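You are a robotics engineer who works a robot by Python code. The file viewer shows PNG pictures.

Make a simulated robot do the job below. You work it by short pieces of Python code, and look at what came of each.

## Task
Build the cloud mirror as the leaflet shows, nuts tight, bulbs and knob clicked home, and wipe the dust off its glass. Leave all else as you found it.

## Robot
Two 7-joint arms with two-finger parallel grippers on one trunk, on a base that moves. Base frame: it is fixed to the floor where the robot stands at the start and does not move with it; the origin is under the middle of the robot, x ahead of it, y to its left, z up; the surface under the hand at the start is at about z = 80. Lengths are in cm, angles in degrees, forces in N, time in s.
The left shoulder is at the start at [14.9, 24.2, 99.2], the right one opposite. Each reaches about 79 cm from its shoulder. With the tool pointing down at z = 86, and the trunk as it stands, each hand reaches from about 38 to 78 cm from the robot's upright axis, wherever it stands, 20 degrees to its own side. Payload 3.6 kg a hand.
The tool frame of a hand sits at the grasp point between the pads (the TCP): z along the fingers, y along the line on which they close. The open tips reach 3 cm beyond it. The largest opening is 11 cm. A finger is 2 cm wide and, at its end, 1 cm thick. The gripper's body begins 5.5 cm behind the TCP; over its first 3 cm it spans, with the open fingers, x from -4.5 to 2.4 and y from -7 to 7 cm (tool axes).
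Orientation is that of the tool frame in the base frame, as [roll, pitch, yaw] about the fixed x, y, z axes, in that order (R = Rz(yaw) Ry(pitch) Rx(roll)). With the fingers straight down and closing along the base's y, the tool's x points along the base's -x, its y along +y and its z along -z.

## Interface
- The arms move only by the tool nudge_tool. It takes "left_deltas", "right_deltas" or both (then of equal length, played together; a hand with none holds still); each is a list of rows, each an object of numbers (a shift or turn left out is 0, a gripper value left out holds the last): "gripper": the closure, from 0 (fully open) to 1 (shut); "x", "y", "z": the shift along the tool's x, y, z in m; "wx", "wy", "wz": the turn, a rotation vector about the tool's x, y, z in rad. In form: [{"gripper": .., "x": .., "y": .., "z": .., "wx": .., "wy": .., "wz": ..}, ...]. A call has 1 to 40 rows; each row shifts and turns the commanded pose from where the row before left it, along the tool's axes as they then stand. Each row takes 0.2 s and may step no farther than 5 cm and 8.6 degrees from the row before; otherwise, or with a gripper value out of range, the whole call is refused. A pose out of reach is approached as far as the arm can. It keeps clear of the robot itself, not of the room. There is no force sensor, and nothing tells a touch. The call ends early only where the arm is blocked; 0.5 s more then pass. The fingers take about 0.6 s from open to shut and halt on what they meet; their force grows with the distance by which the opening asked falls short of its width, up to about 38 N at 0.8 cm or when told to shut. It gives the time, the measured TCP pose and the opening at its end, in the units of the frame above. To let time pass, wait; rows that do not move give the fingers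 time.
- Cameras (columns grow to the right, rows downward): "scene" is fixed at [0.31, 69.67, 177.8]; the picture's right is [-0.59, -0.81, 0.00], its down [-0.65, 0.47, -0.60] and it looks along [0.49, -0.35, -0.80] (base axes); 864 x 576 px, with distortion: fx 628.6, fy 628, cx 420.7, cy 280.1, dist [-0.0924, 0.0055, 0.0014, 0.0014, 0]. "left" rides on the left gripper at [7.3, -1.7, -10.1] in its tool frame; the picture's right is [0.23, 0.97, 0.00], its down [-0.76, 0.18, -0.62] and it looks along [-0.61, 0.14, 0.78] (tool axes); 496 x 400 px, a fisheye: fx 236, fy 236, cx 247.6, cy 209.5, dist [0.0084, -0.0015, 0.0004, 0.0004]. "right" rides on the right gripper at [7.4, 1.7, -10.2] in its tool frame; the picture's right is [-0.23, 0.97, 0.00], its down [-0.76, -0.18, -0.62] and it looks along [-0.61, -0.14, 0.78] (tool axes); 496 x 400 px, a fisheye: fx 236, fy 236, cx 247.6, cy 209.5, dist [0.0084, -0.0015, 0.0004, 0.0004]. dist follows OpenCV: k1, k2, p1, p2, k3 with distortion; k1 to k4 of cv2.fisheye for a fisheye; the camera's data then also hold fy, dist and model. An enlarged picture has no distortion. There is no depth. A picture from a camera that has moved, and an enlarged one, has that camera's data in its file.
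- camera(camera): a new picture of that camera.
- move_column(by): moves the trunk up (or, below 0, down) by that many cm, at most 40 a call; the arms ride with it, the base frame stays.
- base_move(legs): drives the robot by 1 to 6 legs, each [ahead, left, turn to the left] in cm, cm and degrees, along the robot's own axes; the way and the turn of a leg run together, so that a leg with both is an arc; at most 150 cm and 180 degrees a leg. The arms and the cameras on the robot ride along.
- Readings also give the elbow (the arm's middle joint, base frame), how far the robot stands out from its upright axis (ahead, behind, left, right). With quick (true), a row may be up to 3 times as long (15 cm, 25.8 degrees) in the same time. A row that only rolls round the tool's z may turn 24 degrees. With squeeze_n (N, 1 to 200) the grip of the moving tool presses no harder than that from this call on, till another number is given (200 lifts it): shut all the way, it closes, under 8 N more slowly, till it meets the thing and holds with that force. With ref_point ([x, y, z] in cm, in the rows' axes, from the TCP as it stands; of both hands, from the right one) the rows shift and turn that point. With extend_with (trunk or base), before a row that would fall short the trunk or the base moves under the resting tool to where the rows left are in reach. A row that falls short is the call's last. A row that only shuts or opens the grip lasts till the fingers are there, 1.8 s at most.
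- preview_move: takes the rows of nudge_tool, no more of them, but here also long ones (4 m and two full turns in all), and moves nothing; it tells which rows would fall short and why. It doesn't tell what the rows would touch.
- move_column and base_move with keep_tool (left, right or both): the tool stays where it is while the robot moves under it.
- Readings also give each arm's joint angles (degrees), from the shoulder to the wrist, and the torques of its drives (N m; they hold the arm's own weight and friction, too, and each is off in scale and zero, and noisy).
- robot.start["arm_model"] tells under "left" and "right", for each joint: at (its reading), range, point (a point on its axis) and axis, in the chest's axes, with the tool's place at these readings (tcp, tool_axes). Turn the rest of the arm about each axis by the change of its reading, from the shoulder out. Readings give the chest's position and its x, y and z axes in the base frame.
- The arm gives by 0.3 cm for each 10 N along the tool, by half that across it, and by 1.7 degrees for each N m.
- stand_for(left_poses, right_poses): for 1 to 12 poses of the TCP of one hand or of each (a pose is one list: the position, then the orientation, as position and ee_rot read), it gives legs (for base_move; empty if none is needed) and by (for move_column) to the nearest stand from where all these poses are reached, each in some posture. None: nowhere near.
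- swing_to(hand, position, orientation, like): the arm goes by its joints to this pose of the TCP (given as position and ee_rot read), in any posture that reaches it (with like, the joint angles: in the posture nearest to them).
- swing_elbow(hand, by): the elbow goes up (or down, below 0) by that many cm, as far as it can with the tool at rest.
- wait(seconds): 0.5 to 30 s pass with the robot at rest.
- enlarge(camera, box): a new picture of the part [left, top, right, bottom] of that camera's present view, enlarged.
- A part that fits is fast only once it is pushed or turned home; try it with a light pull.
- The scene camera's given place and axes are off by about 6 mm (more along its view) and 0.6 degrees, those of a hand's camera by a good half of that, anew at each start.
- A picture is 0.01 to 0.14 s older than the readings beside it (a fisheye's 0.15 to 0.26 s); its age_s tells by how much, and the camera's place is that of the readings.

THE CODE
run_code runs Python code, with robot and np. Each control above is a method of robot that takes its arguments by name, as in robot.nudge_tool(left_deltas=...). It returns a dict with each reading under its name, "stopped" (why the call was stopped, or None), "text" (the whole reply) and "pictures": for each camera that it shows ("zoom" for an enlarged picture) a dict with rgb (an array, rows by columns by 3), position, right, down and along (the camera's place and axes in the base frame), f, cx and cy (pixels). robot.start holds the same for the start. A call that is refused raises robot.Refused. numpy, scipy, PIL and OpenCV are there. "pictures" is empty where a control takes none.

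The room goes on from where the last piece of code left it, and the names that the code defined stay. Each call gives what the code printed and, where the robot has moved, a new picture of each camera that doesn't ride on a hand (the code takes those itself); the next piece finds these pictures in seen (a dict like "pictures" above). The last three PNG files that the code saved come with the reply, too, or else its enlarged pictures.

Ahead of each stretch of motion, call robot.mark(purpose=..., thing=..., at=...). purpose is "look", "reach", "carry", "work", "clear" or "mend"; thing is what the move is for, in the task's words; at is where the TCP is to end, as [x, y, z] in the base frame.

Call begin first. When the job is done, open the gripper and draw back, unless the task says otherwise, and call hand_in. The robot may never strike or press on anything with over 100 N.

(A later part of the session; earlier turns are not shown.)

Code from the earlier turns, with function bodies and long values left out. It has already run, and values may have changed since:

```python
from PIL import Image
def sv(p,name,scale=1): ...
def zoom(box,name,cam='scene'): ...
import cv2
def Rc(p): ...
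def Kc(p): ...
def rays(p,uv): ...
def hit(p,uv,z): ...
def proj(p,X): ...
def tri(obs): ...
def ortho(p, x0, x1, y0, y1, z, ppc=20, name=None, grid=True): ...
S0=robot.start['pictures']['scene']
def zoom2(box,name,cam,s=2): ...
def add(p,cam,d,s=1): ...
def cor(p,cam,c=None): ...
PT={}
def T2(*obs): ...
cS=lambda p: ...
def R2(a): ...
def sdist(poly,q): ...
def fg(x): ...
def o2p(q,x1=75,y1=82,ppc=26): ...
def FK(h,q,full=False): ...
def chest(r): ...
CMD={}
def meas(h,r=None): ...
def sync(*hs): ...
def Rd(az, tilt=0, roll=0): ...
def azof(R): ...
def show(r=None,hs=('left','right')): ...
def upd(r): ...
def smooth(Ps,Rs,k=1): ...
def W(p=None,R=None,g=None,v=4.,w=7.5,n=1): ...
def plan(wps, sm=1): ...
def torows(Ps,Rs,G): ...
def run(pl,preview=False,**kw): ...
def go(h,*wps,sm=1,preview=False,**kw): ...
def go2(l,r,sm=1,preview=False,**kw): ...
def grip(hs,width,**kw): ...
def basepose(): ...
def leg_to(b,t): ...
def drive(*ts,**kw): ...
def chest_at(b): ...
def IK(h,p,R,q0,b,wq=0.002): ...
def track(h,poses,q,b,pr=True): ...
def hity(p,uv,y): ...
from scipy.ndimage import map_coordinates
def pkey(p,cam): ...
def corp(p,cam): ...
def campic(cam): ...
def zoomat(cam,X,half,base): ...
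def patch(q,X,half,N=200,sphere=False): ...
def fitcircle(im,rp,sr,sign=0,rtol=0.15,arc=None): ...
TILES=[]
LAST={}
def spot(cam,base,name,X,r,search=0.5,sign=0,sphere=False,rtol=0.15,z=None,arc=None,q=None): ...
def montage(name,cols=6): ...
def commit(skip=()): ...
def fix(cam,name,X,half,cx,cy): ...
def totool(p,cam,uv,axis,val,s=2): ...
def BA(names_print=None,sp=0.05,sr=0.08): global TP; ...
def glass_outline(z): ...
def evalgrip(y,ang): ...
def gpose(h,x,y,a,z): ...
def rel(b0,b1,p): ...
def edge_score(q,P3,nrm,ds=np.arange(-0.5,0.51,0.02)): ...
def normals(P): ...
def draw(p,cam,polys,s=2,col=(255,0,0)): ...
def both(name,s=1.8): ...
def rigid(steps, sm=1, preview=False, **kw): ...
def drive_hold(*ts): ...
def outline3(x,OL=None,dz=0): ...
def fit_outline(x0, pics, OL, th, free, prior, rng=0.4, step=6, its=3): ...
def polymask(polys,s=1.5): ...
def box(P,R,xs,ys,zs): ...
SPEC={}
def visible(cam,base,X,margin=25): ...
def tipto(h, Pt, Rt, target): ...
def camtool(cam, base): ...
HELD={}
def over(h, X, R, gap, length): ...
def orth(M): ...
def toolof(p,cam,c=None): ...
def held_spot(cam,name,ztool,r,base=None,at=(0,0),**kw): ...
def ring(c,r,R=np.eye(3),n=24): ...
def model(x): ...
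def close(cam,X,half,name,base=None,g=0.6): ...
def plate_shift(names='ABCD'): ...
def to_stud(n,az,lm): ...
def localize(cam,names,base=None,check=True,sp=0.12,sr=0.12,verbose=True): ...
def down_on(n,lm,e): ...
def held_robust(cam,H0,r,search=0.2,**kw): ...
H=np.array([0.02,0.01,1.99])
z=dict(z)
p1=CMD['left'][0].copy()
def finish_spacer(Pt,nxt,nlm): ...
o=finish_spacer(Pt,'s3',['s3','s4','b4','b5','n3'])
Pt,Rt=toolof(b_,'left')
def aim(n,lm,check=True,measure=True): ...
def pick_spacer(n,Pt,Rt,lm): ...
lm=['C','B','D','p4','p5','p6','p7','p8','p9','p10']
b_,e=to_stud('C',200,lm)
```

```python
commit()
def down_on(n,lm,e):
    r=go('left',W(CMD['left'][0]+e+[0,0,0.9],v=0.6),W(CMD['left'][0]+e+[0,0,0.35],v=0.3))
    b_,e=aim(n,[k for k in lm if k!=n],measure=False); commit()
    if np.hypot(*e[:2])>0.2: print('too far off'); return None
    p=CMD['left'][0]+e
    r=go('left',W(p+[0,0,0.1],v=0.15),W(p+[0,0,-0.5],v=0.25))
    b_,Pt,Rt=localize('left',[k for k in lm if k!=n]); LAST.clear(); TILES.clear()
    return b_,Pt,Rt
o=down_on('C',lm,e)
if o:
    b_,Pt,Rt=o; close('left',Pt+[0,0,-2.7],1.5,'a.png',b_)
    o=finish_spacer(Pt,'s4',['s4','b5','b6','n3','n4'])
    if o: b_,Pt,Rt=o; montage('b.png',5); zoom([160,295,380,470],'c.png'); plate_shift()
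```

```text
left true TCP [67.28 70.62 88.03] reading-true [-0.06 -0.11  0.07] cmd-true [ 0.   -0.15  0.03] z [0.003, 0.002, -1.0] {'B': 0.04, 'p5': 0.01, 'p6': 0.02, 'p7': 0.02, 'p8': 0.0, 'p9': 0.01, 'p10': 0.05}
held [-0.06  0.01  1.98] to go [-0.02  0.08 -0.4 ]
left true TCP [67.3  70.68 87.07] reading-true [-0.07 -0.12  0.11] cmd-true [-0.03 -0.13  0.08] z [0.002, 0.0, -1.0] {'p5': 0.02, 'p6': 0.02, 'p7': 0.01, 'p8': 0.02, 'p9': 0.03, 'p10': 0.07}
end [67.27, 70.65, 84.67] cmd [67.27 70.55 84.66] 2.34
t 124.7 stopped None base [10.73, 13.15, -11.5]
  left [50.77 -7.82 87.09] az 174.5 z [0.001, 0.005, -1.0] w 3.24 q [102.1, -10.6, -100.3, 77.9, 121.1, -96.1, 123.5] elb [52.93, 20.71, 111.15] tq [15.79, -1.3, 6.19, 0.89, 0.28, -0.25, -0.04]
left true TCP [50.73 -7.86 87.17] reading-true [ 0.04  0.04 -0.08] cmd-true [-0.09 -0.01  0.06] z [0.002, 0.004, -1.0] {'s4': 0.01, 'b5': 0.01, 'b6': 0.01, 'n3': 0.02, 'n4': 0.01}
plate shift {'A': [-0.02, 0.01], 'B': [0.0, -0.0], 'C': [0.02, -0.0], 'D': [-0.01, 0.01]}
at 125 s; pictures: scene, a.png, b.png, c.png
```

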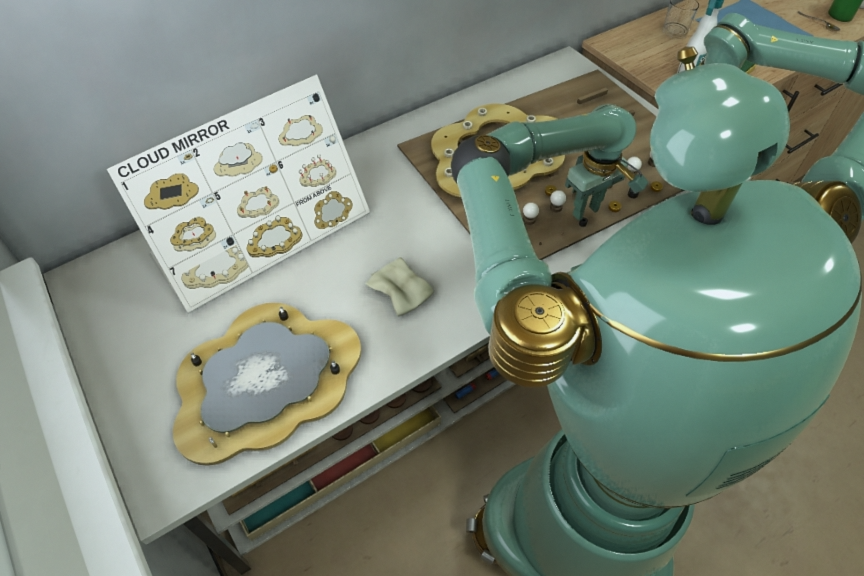

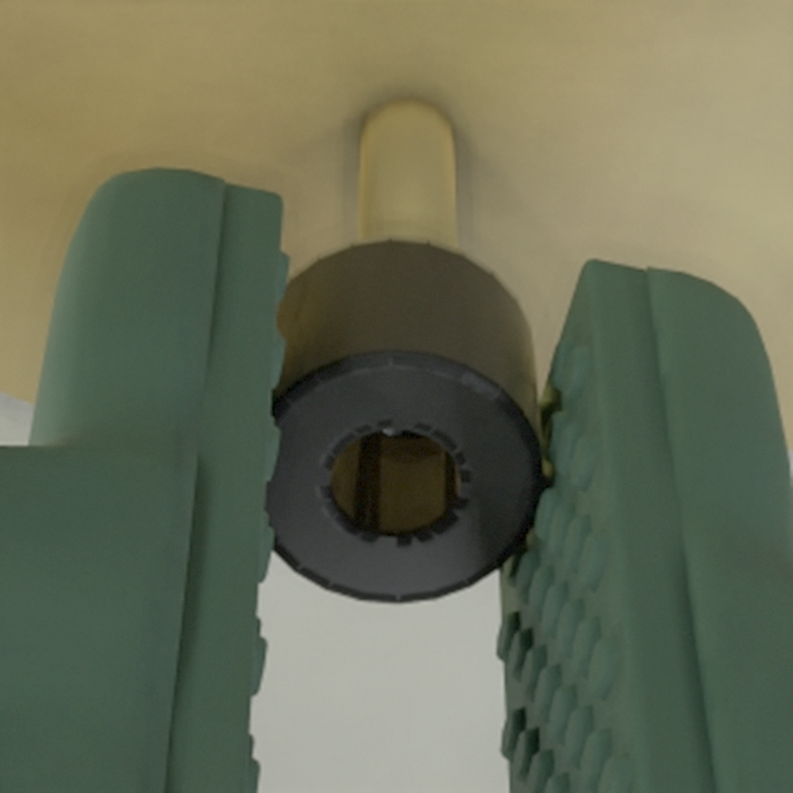

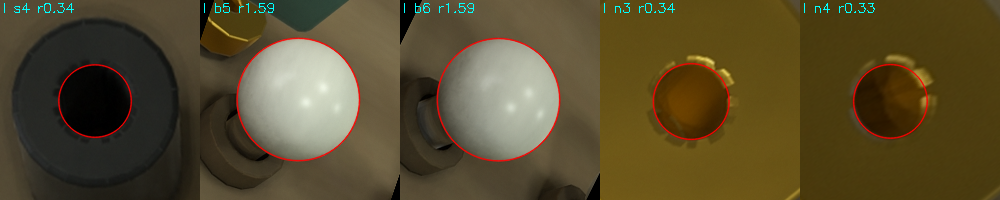

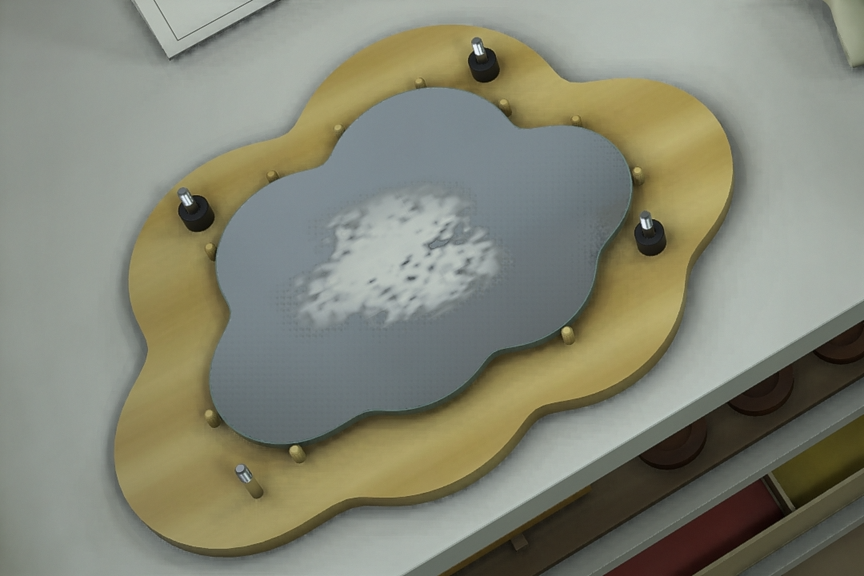

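```python
commit(); print('sill edge',hit(corp(S0,'scene'),(147,565),95),hit(corp(S0,'scene'),(90,415),95))
pick_spacer('s4',Pt,Rt,['b5','b6','b7','n3','n4'])
robot.mark(purpose='carry',thing='spacer 4 to the near-left stud',at=[51.1,74.8,84.6])
lm=['D','C','A','p1','p7','p8','p9','p10']
b_,e=to_stud('D',138,lm)
sv(b_,'a.png',2); montage('b.png',7)
```

```text
sill edge [34.43 88.62 95.  ] [59.05 87.52 95.  ]
left true TCP [50.65 -7.95 83.83] reading-true [ 0.06 -0.04  0.08] cmd-true [-0.11  0.05  0.23] z [0.005, 0.005, -1.0] {'n3': 0.01}
w 1.59 held [ 0.01 -0.    1.9 ] by place [0.03 0.   1.9 ]
t 133.4 stopped None base [10.72, 13.15, -11.5]
  left [51.03 74.87 89.62] az 137.9 z [-0.0, 0.007, -1.0] w 1.52 q [118.9, 110.8, -104.7, 87.0, 119.4, -110.1, -17.9] elb [23.5, 66.18, 108.37] tq [3.49, -5.03, 6.4, 2.04, 0.27, -0.25, 0.06]
left true TCP [51.19 74.9  89.61] reading-true [-0.16 -0.03  0.01] cmd-true [-0.06 -0.09 -0.02] z [0.004, 0.005, -1.0] {'D': 0.01, 'p1': 0.01}
held [-0.04  0.    1.9 ] to go [-0.11 -0.07 -2.05]
at 133 s; pictures: scene, a.png, b.png
```

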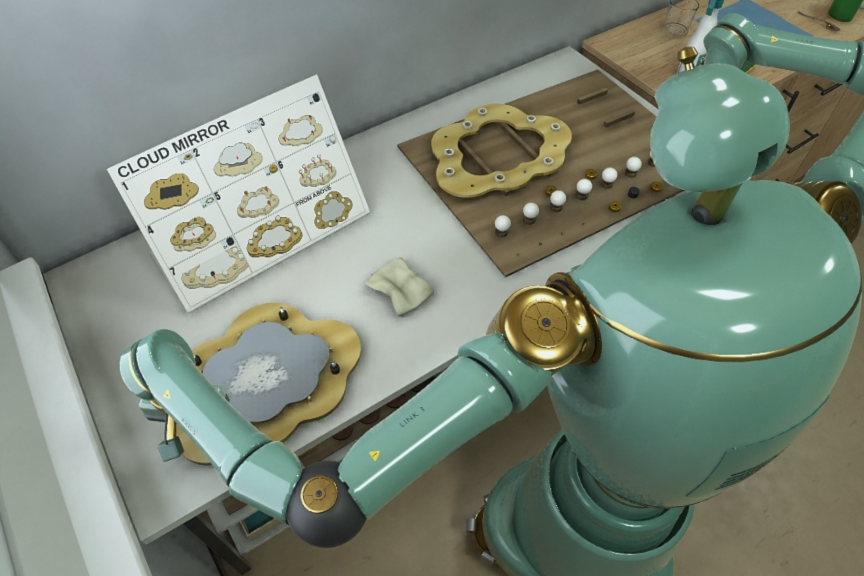

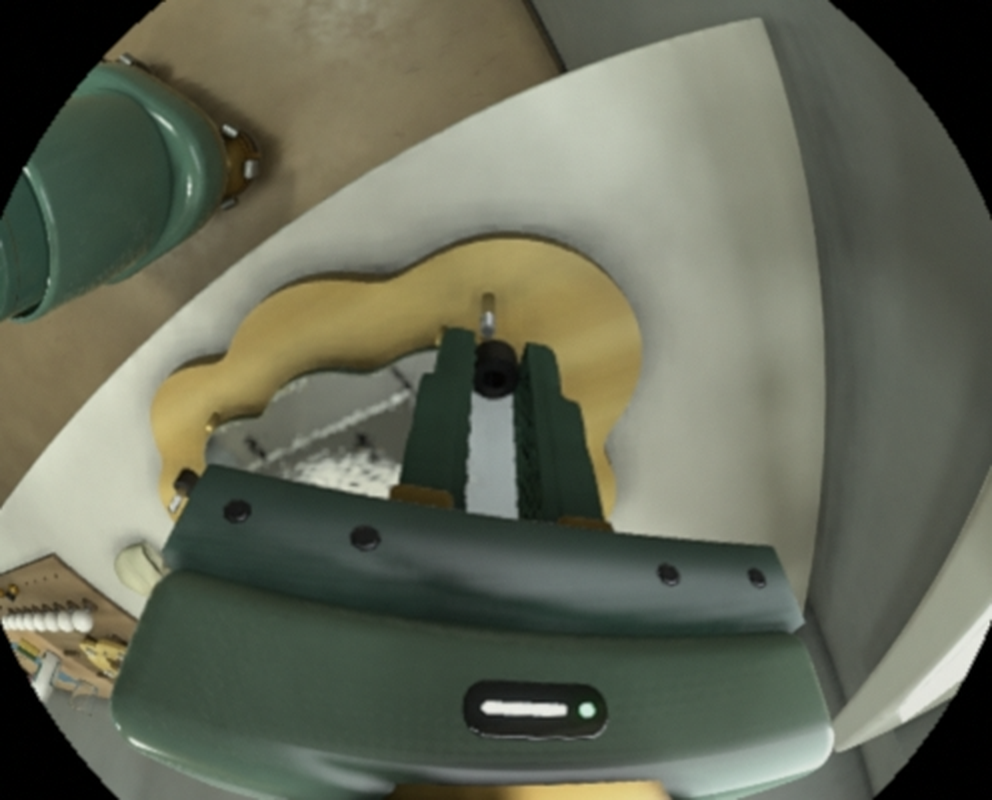

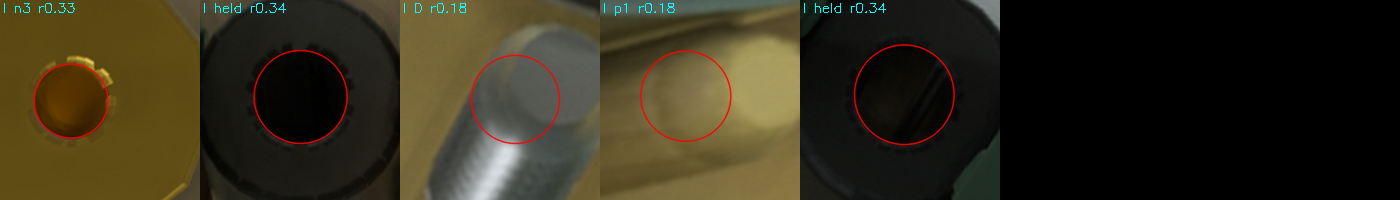

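```python
LAST.clear()
def fitcircle(im,rp,sr,sign=0,rtol=0.15,arc=None):
    g=cv2.GaussianBlur(im.astype('f4'),(0,0),1.5); N=len(im); c0=(N-1)/2; flat=(sign==2); lum=g.mean(2)
    a=np.linspace(0,2*np.pi,60,endpoint=False) if arc is None else np.radians(np.linspace(arc[0],arc[1],50)); ca,sa=np.cos(a),np.sin(a)
    ia=np.arange(24)*2.4; ir=np.sqrt((np.arange(24)+.5)/24)*0.72
    def score(cx,cy,r):
        cx=np.atleast_1d(cx)[:,None]; cy=np.atleast_1d(cy)[:,None]
        d=np.stack([map_coordinates(g[...,k],[cy+(r+2)*sa,cx+(r+2)*ca],order=1,mode='nearest')-map_coordinates(g[...,k],[cy+(r-2)*sa,cx+(r-2)*ca],order=1,mode='nearest') for k in range(3)],-1)
        v=np.linalg.norm(d,axis=-1) if sign in(0,2) else np.maximum(sign*d.sum(-1),0)
        s=np.sqrt(v).mean(1)
        if flat: s=s-0.9*np.sqrt(map_coordinates(lum,[cy+r*ir*np.sin(ia),cx+r*ir*np.cos(ia)],order=1,mode='nearest').std(1))
        return s
    best=(-99,); gx,gy=np.meshgrid(np.arange(-sr,sr+1,2.),np.arange(-sr,sr+1,2.)); gx=gx.ravel()+c0; gy=gy.ravel()+c0
    for r in np.arange(rp*(1-rtol),rp*(1+rtol)+.1,1.5):
        s=score(gx,gy,r); i=s.argmax()
        if s[i]>best[0]: best=(s[i],gx[i],gy[i],r)
    from scipy.optimize import minimize
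    o=minimize(lambda x:-score(*x)[0],best[1:],method='Nelder-Mead',options=dict(initial_simplex=np.array(best[1:])+np.r_[np.zeros((1,3)),np.eye(3)],xatol=.05,fatol=1e-3))
    return o.x,-o.fun
for n in list('ABCD')+['p%d'%i for i in range(1,11)]: SPEC[n].update(sign=2,search=0.5,rtol=.06)
TILES.clear(); b_,e=aim('D',['D','p1','A'],check=False,measure=False); montage('b.png',4)
Pt,Rt=toolof(b_,'left'); H=HELD['left']
z=zoomat('left',Pt+[0,0,-5],2.8,b_)
Image.fromarray(draw(z,'left',[ring(PT['D']-[0,0,3.18],.3),ring(PT['D'],.2),ring(Pt+Rt@(H+[0,0,1.26]),.8),ring(Pt+Rt@H,.78)])).save('a.png')
```

```text
left true TCP [51.16 75.05 89.49] reading-true [-0.13 -0.18  0.13] cmd-true [-0.03 -0.23  0.09] z [0.004, 0.006, -1.0] {'D': 0.01, 'p1': 0.01, 'A': 0.02}
held [-0.04  0.    1.9 ] to go [-0.08 -0.22 -1.94]
at 133 s; pictures: b.png, a.png
```

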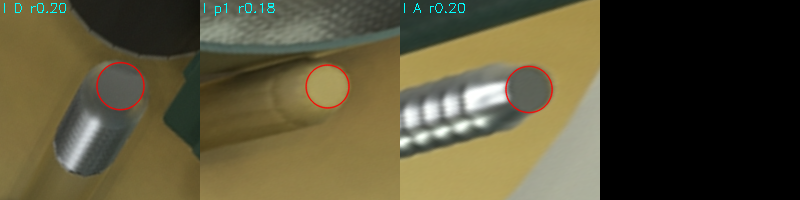

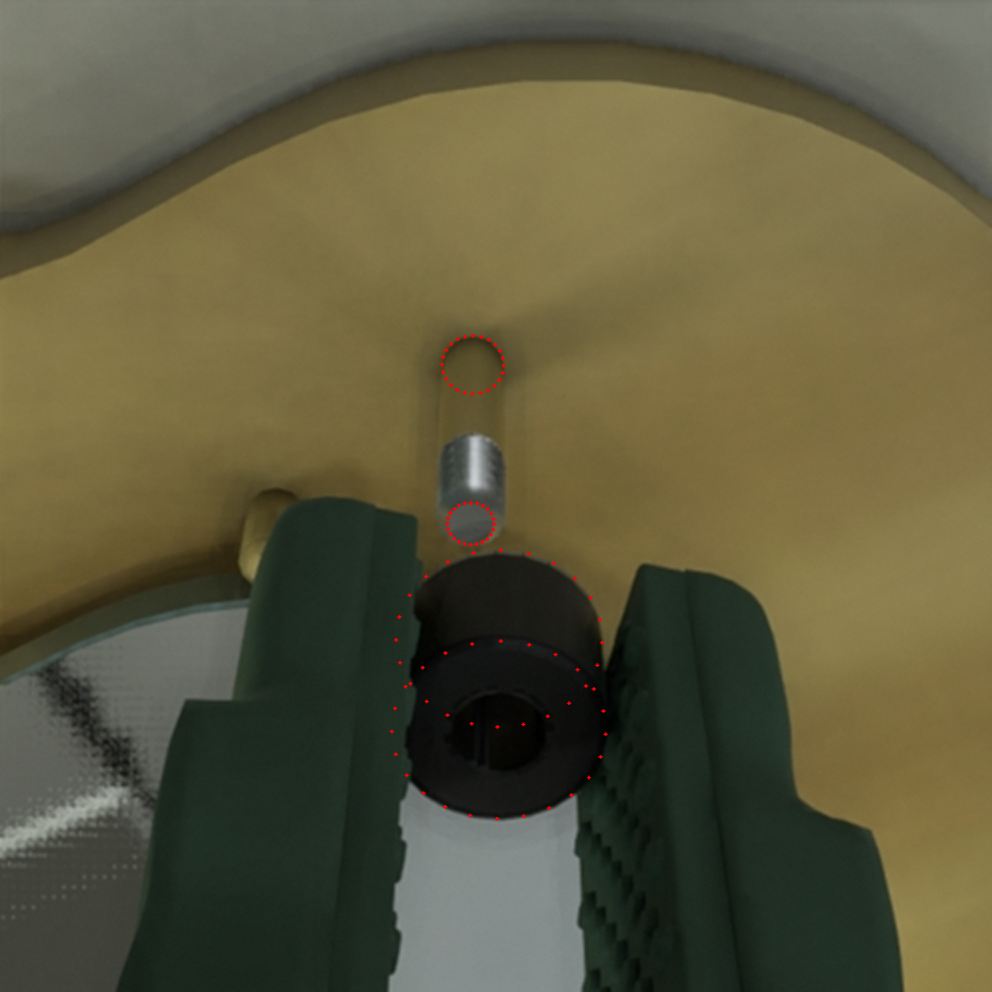

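```python
commit()
PT['Df']=PT['D']-[0,0,3.18]; SPEC['Df']=dict(r=0.3,rtol=.04,search=0.35,arc=(132-70,132+70))
r=go('left',W(CMD['left'][0]+e+[0,0,0.9],v=0.6),W(CMD['left'][0]+e+[0,0,0.35],v=0.3))
b_,e=aim('D',['Df','p1','A'],check=False,measure=False); LAST.clear(); montage('b.png',4)
Pt,Rt=toolof(b_,'left')
z=zoomat('left',Pt+[0,0,-4],2.3,b_)
Image.fromarray(draw(z,'left',[ring(PT['Df'],.3),ring(Pt+Rt@(H+[0,0,1.26]),.8),ring(Pt+Rt@H,.78)])).save('a.png')
```

```text
left true TCP [51.15 74.72 87.95] reading-true [ 0.06 -0.11  0.01] cmd-true [-0.1  -0.13  0.05] z [0.002, 0.006, -1.0] {'Df': 0.01, 'p1': 0.02, 'A': 0.02}
held [-0.04  0.    1.9 ] to go [-0.07  0.11 -0.4 ]
at 135 s; pictures: scene, b.png, a.png
```

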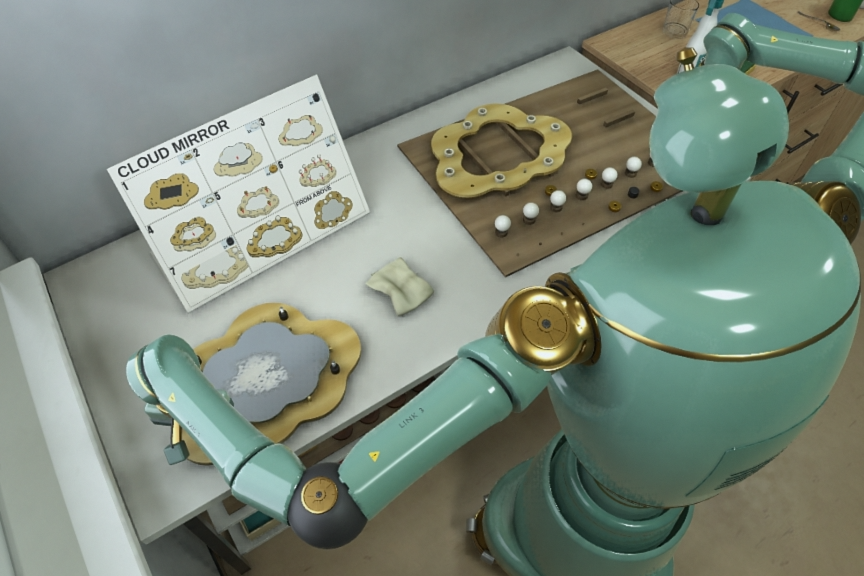

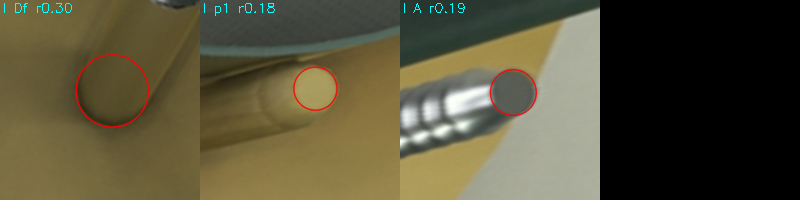

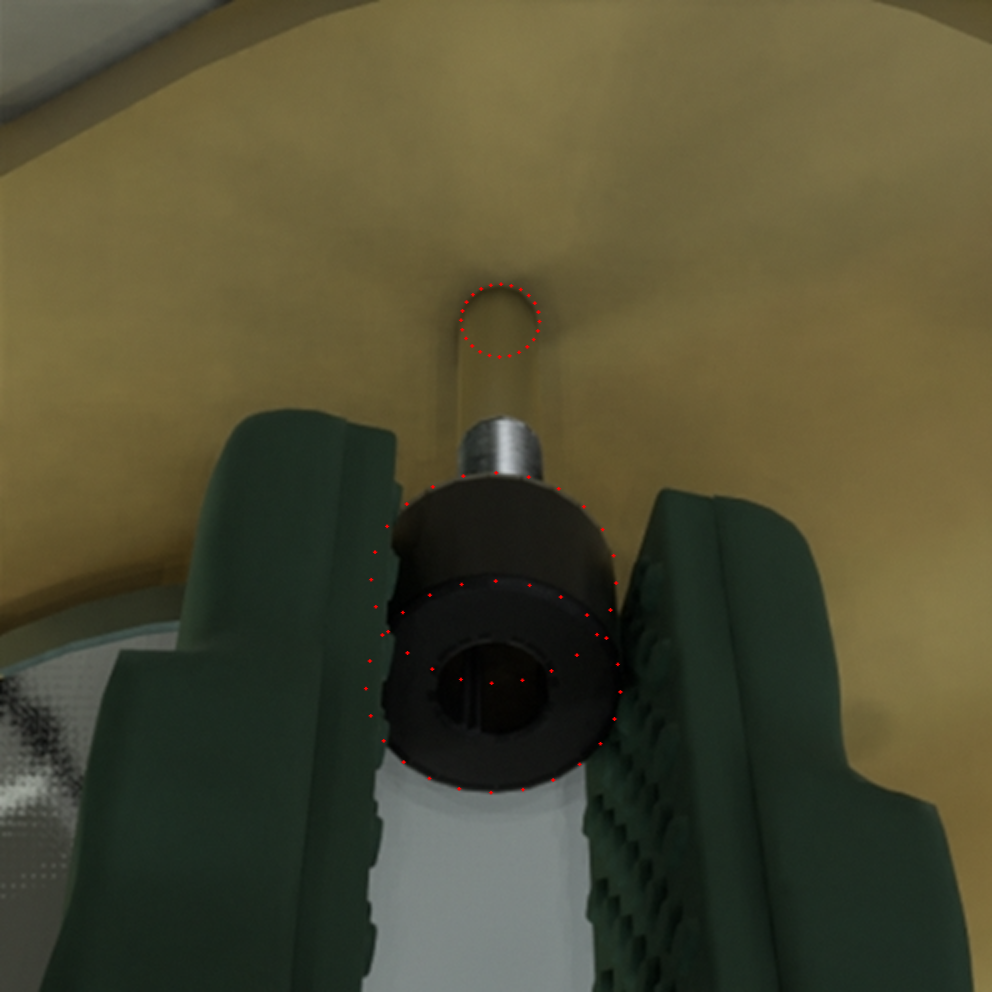

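```python
p=CMD['left'][0]+e*[1,0.85,1]
r=go('left',W(p+[0,0,0.1],v=0.15),W(p+[0,0,-0.5],v=0.25))
b_,Pt,Rt=localize('left',['Df','p1','A'],check=False); LAST.clear(); TILES.clear()
finish_spacer(Pt,None,None)
close('left',meas('left')[0]+[0,0,-2.5],2,'a.png')
ZF3=zoom([425,95,581,205],'c.png')
im=ortho(corp(ZF3,'scene'),62,94,-28,13,82.9,26,'b.png')
```

```text
left true TCP [51.03 74.78 87.  ] reading-true [-0.15  0.08 -0.  ] cmd-true [-0.05 -0.09  0.1 ] z [0.003, 0.005, -1.0] {'Df': 0.01, 'p1': 0.02, 'A': 0.02}
end [51.0, 74.69, 84.54] cmd [50.98 74.68 84.68] 2.34
at 139 s; pictures: scene, a.png, c.png, b.png
```

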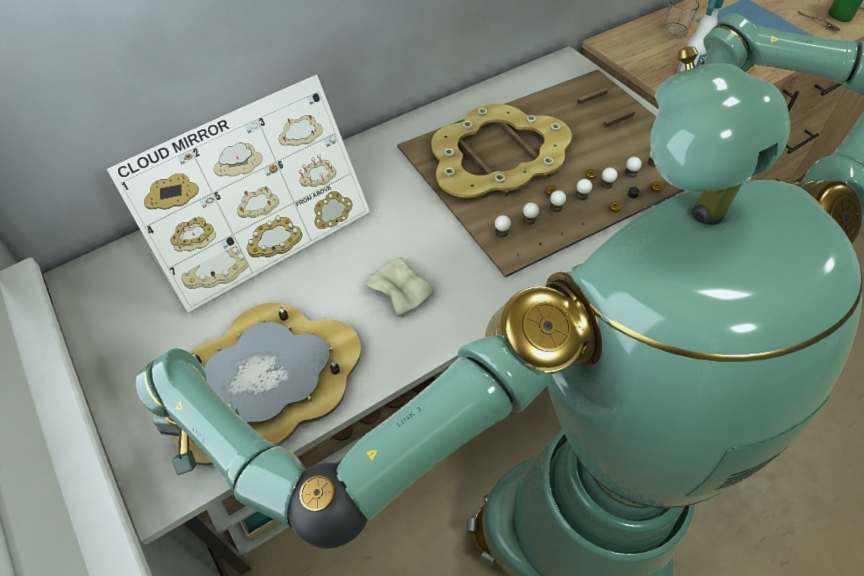

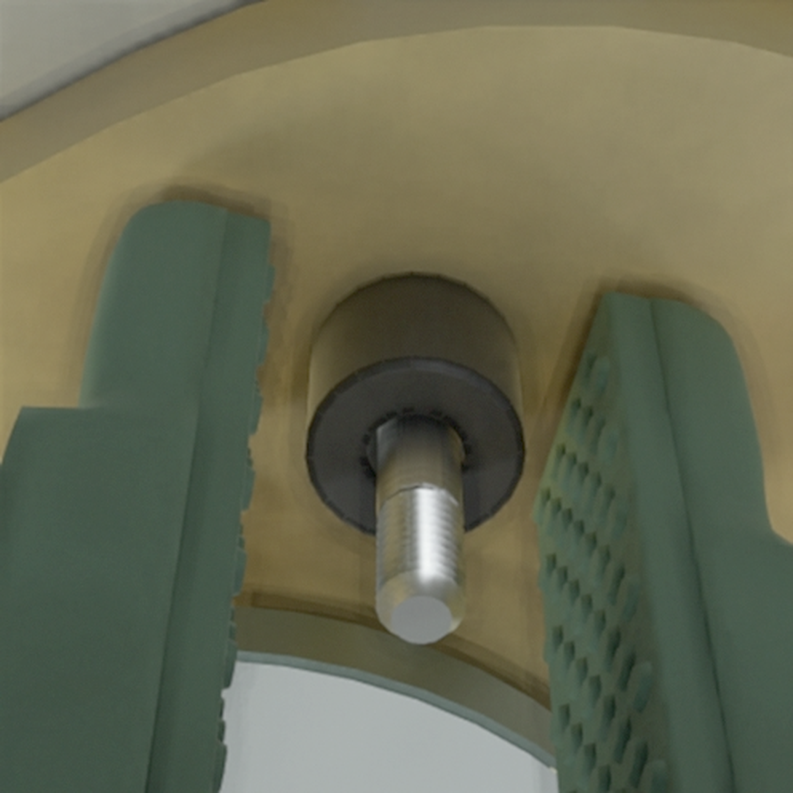

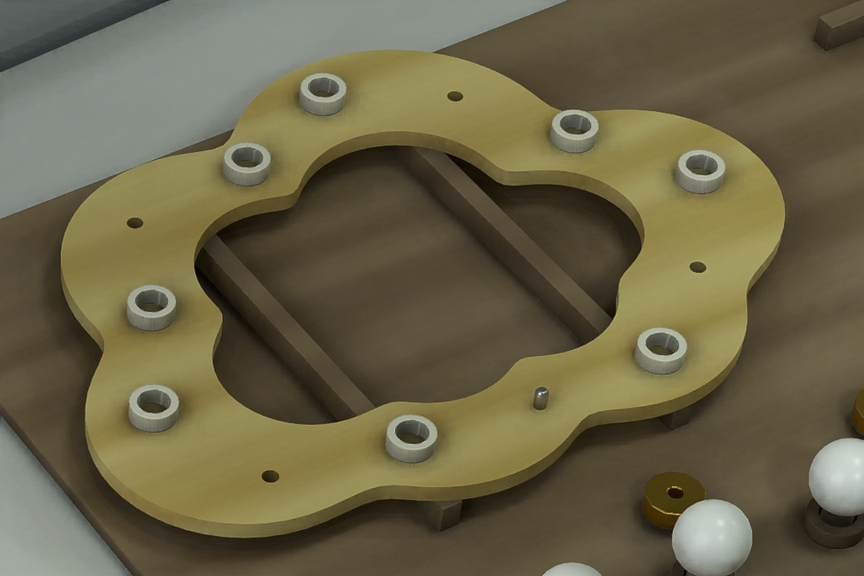

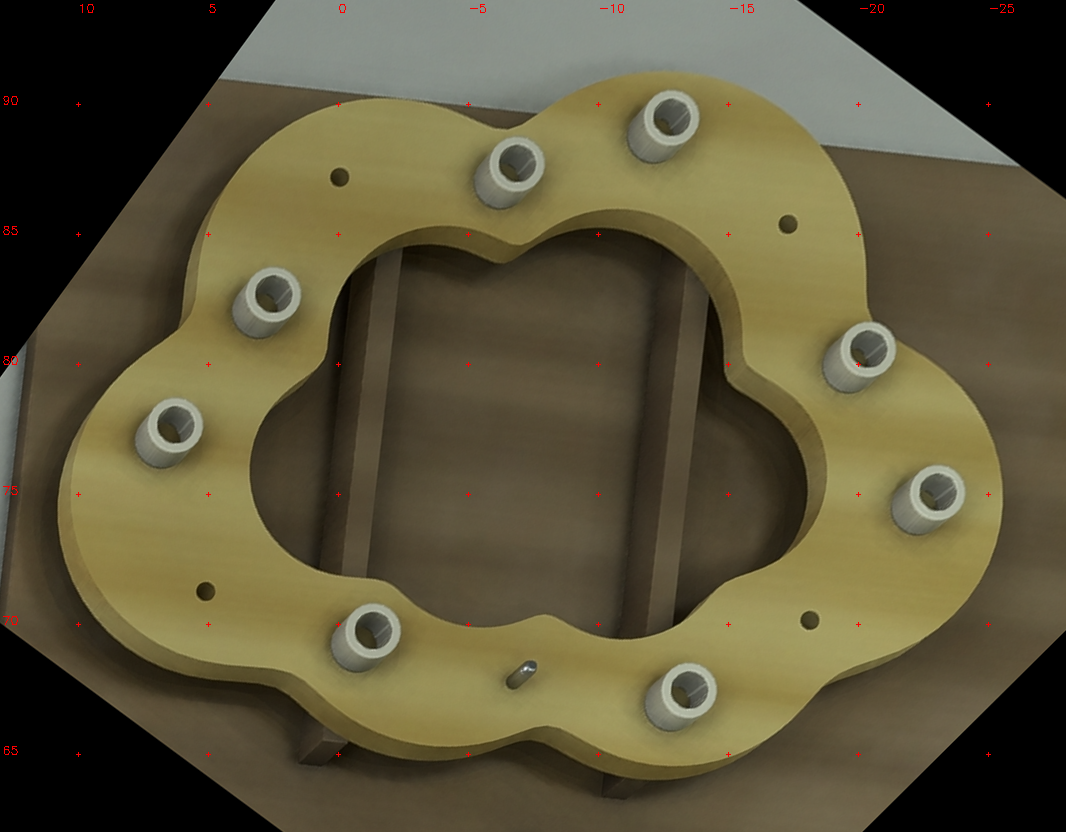

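```python
robot.mark(purpose='clear',thing='spacer 4',at=[51,72,92])
FG={'left':(np.array([75.55,6.85]),186.),'right':(np.array([75.45,-22.15]),176.)}
B4=np.array((15.5,-7.6,0.)); b=basepose(); p1=CMD['left'][0].copy(); pr=CMD['right'][0].copy()
tl=np.r_[rel(B4,b,FG['left'][0]-[3,0]),96]; tr=np.r_[rel(B4,b,FG['right'][0]-[3,0]),96]
wl=[W(p1+[0,0,4],v=1.5),W(p1+[0.5,-3,8],v=3),W(tl,Rd(186+b[2]),g=8.6)]
wr=[W(),W(),W(tr,Rd(176+b[2]),g=8.6)]
if 'every row' in go2(wl,wr,preview=True):
    r=go2(wl,wr)
    robot.mark(purpose='reach',thing='frame (both ends)',at=[75.5,-22.2,85.2])
    r=drive(B4); show(r)
    wl=[W(np.r_[FG['left'][0],91],Rd(186),v=2.5),W(np.r_[FG['left'][0],88.3],v=1.2)]; wr=[W(np.r_[FG['right'][0],91],Rd(176),v=2.5),W(np.r_[FG['right'][0],88.3],v=1.2)]
    r=go2(wl,wr); show(r)
    fl=['hA','hB','hC','hD']+['k%d'%i for i in range(1,9)]
    bl,PL,RL=localize('left',fl); br,PR,RR=localize('right',fl); montage('b.png',7); both('a.png'); plate_shift()
```

```text
preview 22 every row is in reach
t 146.3 stopped None base [15.63, -7.34, -0.2]
  left [72.51  6.92 95.87] az -174.1 z [-0.0, 0.003, -1.0] w 8.54 q [113.1, 28.1, -99.9, 84.2, 132.6, -104.4, 93.9] elb [53.82, 28.94, 116.36] tq [17.65, -1.06, 6.68, 0.1, 0.37, -0.28, 0.06]
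  right [ 72.49 -22.15  95.9 ] az 176.3 z [-0.0, -0.002, -1.0] w 8.53 q [122.4, 25.7, -114.5, 84.3, -97.7, 92.2, -151.4] elb [52.86, -42.64, 120.32] tq [15.23, -1.26, 6.42, -2.29, -0.08, 0.05, 0.05]
t 148.7 stopped None base [15.62, -7.33, -0.2]
  left [75.62  6.83 88.28] az -174.1 z [-0.0, 0.003, -1.0] w 8.54 q [103.3, 24.0, -99.5, 74.0, 123.1, -98.0, 85.8] elb [54.72, 26.63, 111.46] tq [18.42, -0.77, 6.1, 1.01, 0.35, -0.27, 0.03]
  right [ 75.36 -21.93  88.28] az 176.3 z [-0.0, -0.002, -1.0] w 8.53 q [112.5, 21.4, -115.6, 74.1, -99.2, 85.6, -153.2] elb [54.48, -40.75, 115.75] tq [17.01, 0.14, 6.25, -1.82, -0.04, 0.06, 0.02]
left true TCP [75.59  6.81 88.38] reading-true [ 0.03  0.02 -0.1 ] cmd-true [-0.04  0.04 -0.08] z [0.002, 0.003, -1.0] {'hD': 0.01, 'k6': 0.01, 'k7': 0.0, 'k8': 0.01}
right true TCP [ 75.45 -22.03  88.32] reading-true [-0.09  0.1  -0.04] cmd-true [ 0.   -0.12 -0.02] z [0.0, -0.002, -1.0] {'hA': 0.01, 'k1': 0.0, 'k2': 0.01, 'k3': 0.01}
plate shift {'A': [-0.02, 0.01], 'B': [0.0, 0.0], 'C': [0.02, -0.0], 'D': [-0.01, 0.01]}
at 149 s; pictures: scene, b.png, a.png
```

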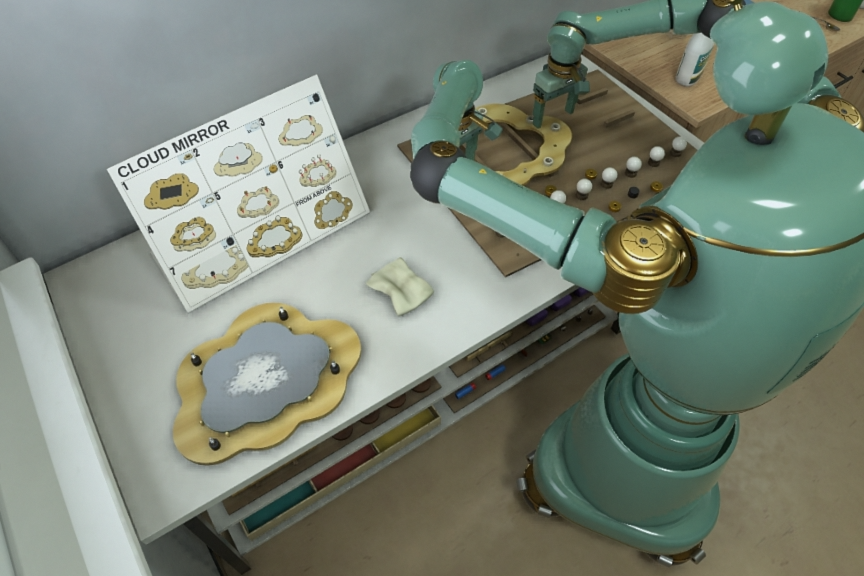

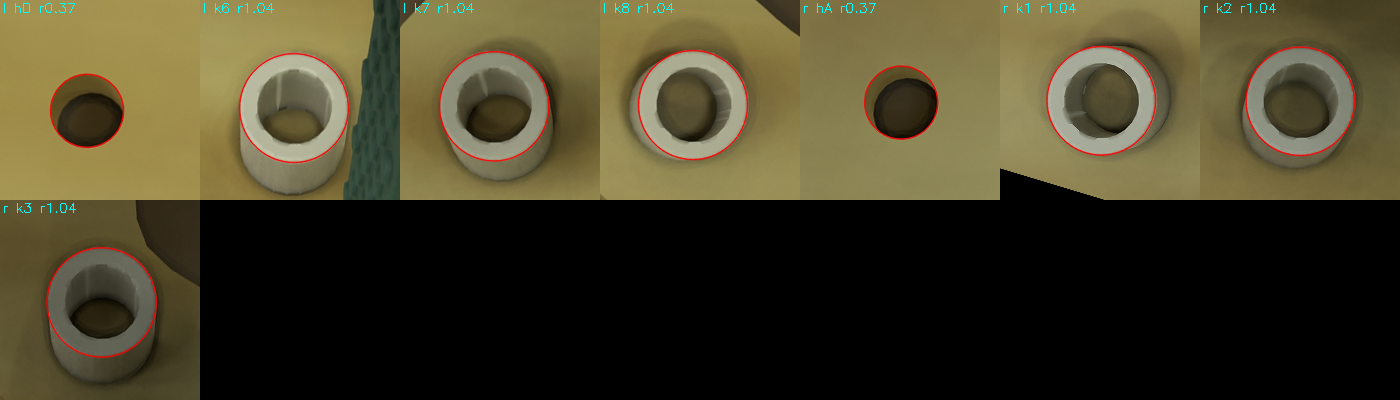

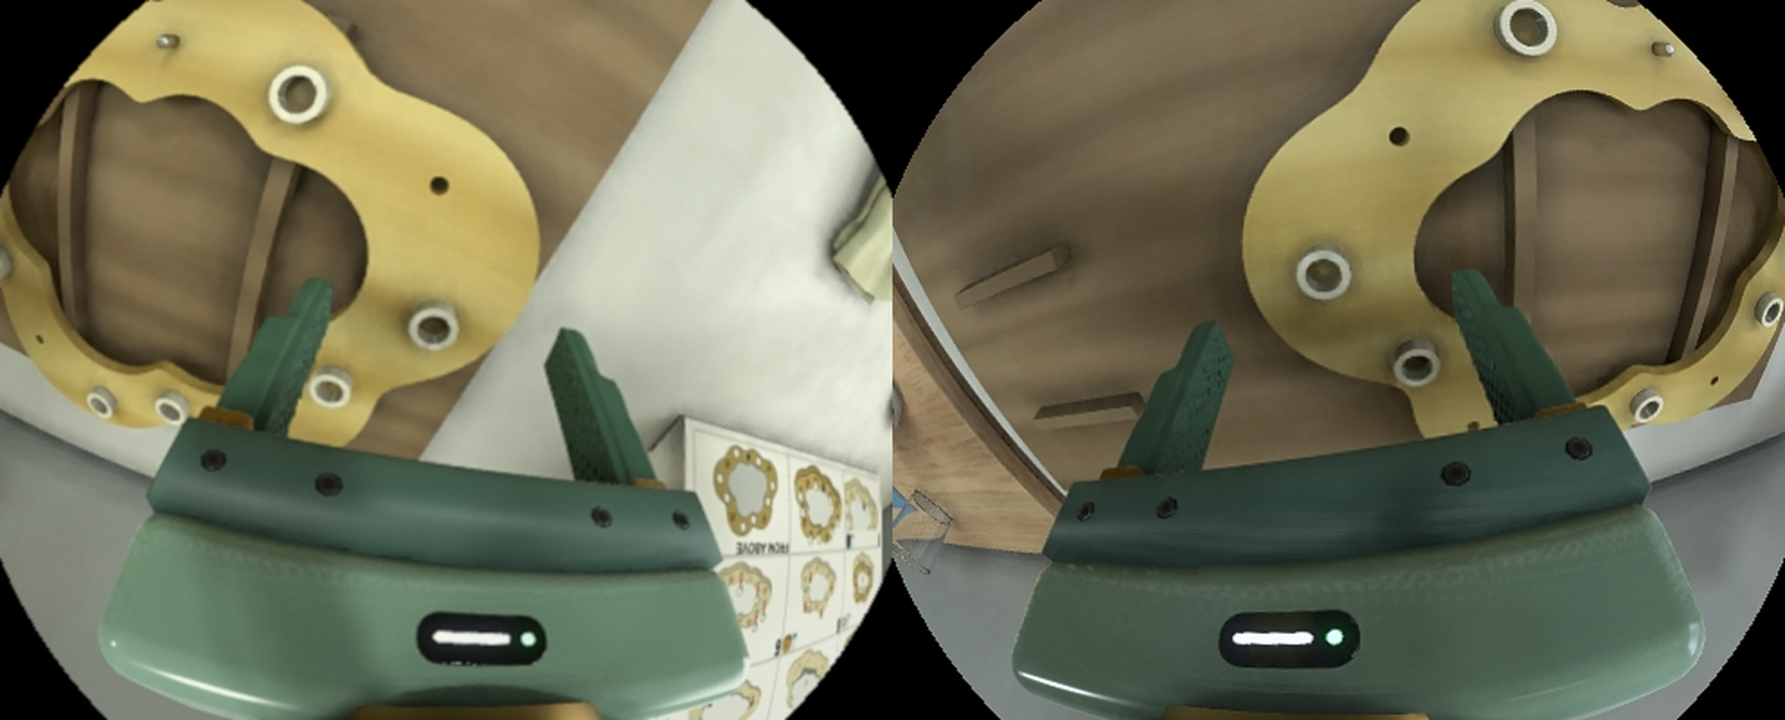

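```python
commit()
for n in ['k4','k5','hB']: spot('left',bl,n,PT[n],**SPEC[n])
for n in ['k6','k7','hC']: spot('right',br,n,PT[n],**SPEC[n])
zp1=zoomat('left',[67.6,-6.6,83.5],1.2,bl); zp2=zoomat('right',[67.6,-6.6,83.5],1.2,br); zp3=zoomat('scene',[67.6,-6.6,83.5],1.2,S0)
montage('b.png',6)
Image.fromarray(np.hstack([zp1['rgb'],zp2['rgb'],zp3['rgb'][40:536,180:676]])).save('a.png')
im1=ortho(corp(zoomat('left',[75.5,6.8,82.9],5,bl),'left'),70,81,1,13,82.9,45); im2=ortho(corp(zoomat('right',[75.5,-22,82.9],5,br),'right'),70,81,-28,-16,82.9,45)
Image.fromarray(np.hstack([im1,im2])).save('c.png')
```

```text
at 149 s; pictures: b.png, a.png, c.png
```

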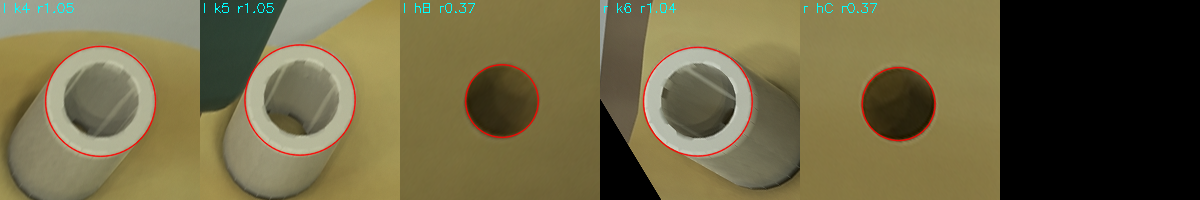

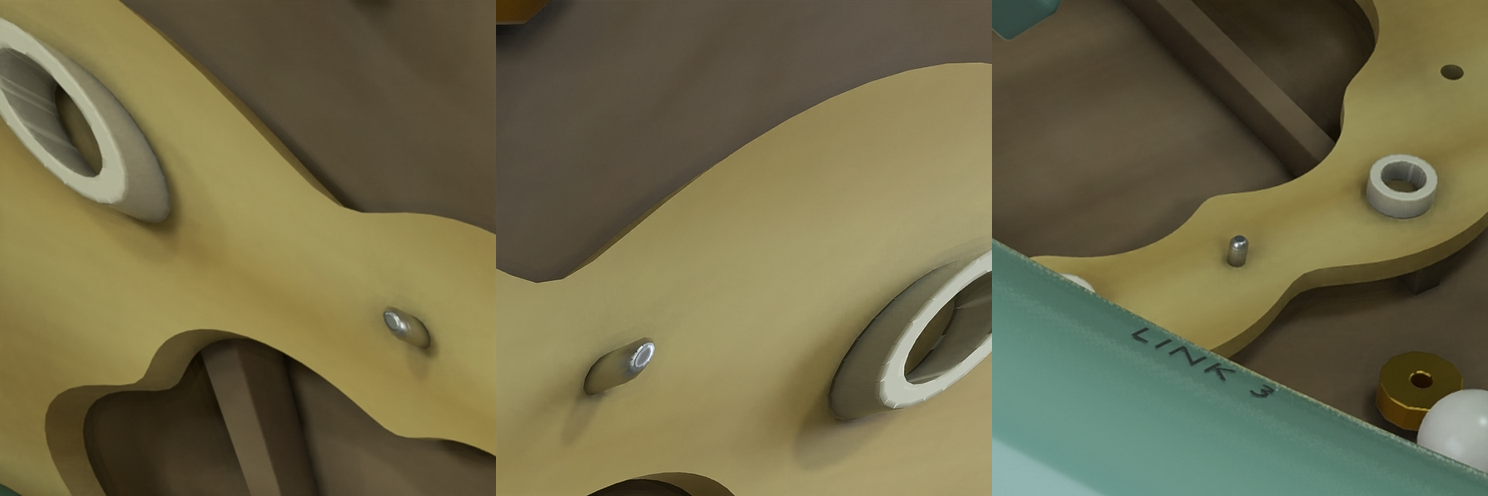

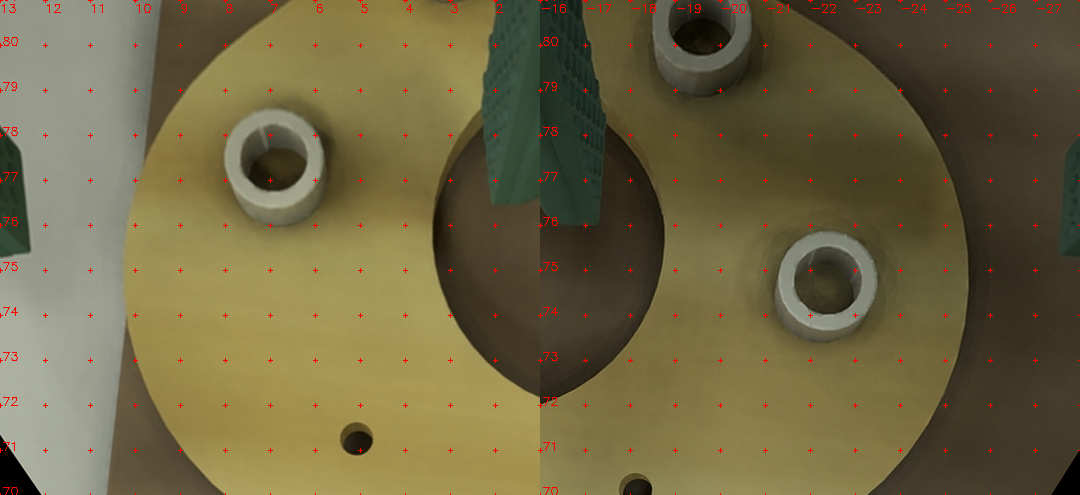

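```python
commit()
add(zp1,'left',dict(pin=(393,321))); add(zp2,'right',dict(pin=(645-496,355))); add(zp3,'scene',dict(pin=(1240-992+180,240+40)))
BA(fl+['pin','A','B','C','D'],sp=0.1,sr=0.1)
PL,RL=toolof(bl,'left'); PR,RR=toolof(br,'right')
zt=np.mean([PT['hA'][2],PT['hD'][2]])-0.68
pl=tipto('left',PL,RL,[75.2,6.74,zt]); pr=tipto('right',PR,RR,[75.25,-22.07,zt]); print(pl,pr)
r=go2([W(pl+[0,0,1.2],Rd(183),g=8.0,v=1),W(pl,v=0.6),W(g=7.2,n=2),W(g=6.0,n=3)],[W(pr+[0,0,1.2],Rd(177),g=8.0,v=1),W(pr,v=0.6),W(g=7.2,n=2),W(g=6.0,n=3)],squeeze_n=22); show(r)
bl,PL,RL=localize('left',fl); br,PR,RR=localize('right',fl); LAST.clear(); montage('b.png',7); both('a.png')
```

```text
{'scene': [0.21, 0.21, -0.19, -0.32, 0.42, -0.26], 'left': [0.49, -0.01, 0.03, 0.04, -0.44, -0.94], 'right': [0.13, 0.03, 0.33, 0.05, -0.11, -0.33]} tips [0.97 5.56 3.  ] 0.01
pose dev rms [0.02 0.03 0.03 0.05 0.07 0.04] max [0.04 0.09 0.07 0.11 0.14 0.09]
hA [ 70.13 -18.1   82.9 ] [0.01 0.01 0.   0.01 0.  ]
hB [ 85.31 -17.22  82.96] [0.01 0.01 0.   0.01 0.01]
hC [87.13 -0.01 82.94] [0.   0.   0.01 0.01]
hD [71.24  5.11 82.9 ] [0.   0.01 0.01 0.  ]
k1 [ 66.88 -12.77  83.67] [0.01 0.01 0.   0.   0.  ]
k2 [ 74.4  -22.22  83.71] [0.01 0.02 0.01 0.01 0.01 0.  ]
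k3 [ 79.83 -19.56  83.74] [0.01 0.01 0.02 0.01 0.   0.  ]
k4 [ 88.65 -12.05  83.75] [0.01 0.01 0.01 0.  ]
k5 [86.88 -6.16 83.75] [0. 0. 0.]
k6 [81.94  3.1  83.72] [0.   0.01 0.01 0.01 0.  ]
k7 [76.97  6.82 83.7 ] [0.01 0.01 0.   0.  ]
k8 [69.15 -0.72 83.68] [0.   0.01 0.  ]
pin [67.73 -6.69 83.79] [0.   0.   0.01]
A [51.5  51.55 84.39] [0.01 0.01]
B [66.57 53.4  84.47] [0.01 0.  ]
C [67.32 70.7  84.38] [0.02 0.   0.01]
D [51.12 74.78 84.41] [0.02 0.   0.   0.  ]
[75.19  6.75 85.12] [ 75.26 -22.19  85.2 ]
t 151.4 stopped None base [15.62, -7.33, -0.2]
  left [75.21  6.81 85.37] az -176.7 z [0.002, -0.002, -1.0] w 7.08 q [99.7, 24.0, -99.2, 74.2, 118.9, -94.8, 82.4] elb [54.76, 26.97, 109.73] tq [18.56, 0.1, 5.45, 0.29, 0.27, -0.79, 0.03]
  right [ 75.15 -21.99  85.24] az 176.7 z [-0.003, 0.0, -1.0] w 6.86 q [109.0, 21.1, -116.0, 73.3, -100.1, 82.5, -152.4] elb [55.05, -40.26, 113.77] tq [16.14, 0.77, 4.67, -2.37, -0.32, 0.38, -0.01]
left true TCP [75.19  6.78 85.27] reading-true [0.02 0.03 0.1 ] cmd-true [-0.   -0.03 -0.15] z [0.003, -0.0, -1.0] {'hD': 0.01, 'k7': 0.01, 'k8': 0.01}
right true TCP [ 75.29 -22.02  85.21] reading-true [-0.14  0.03  0.03] cmd-true [-0.02 -0.17 -0.01] z [-0.004, 0.001, -1.0] {'hA': 0.01, 'k1': 0.0, 'k2': 0.01}
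at 151 s; pictures: scene, b.png, a.png
```

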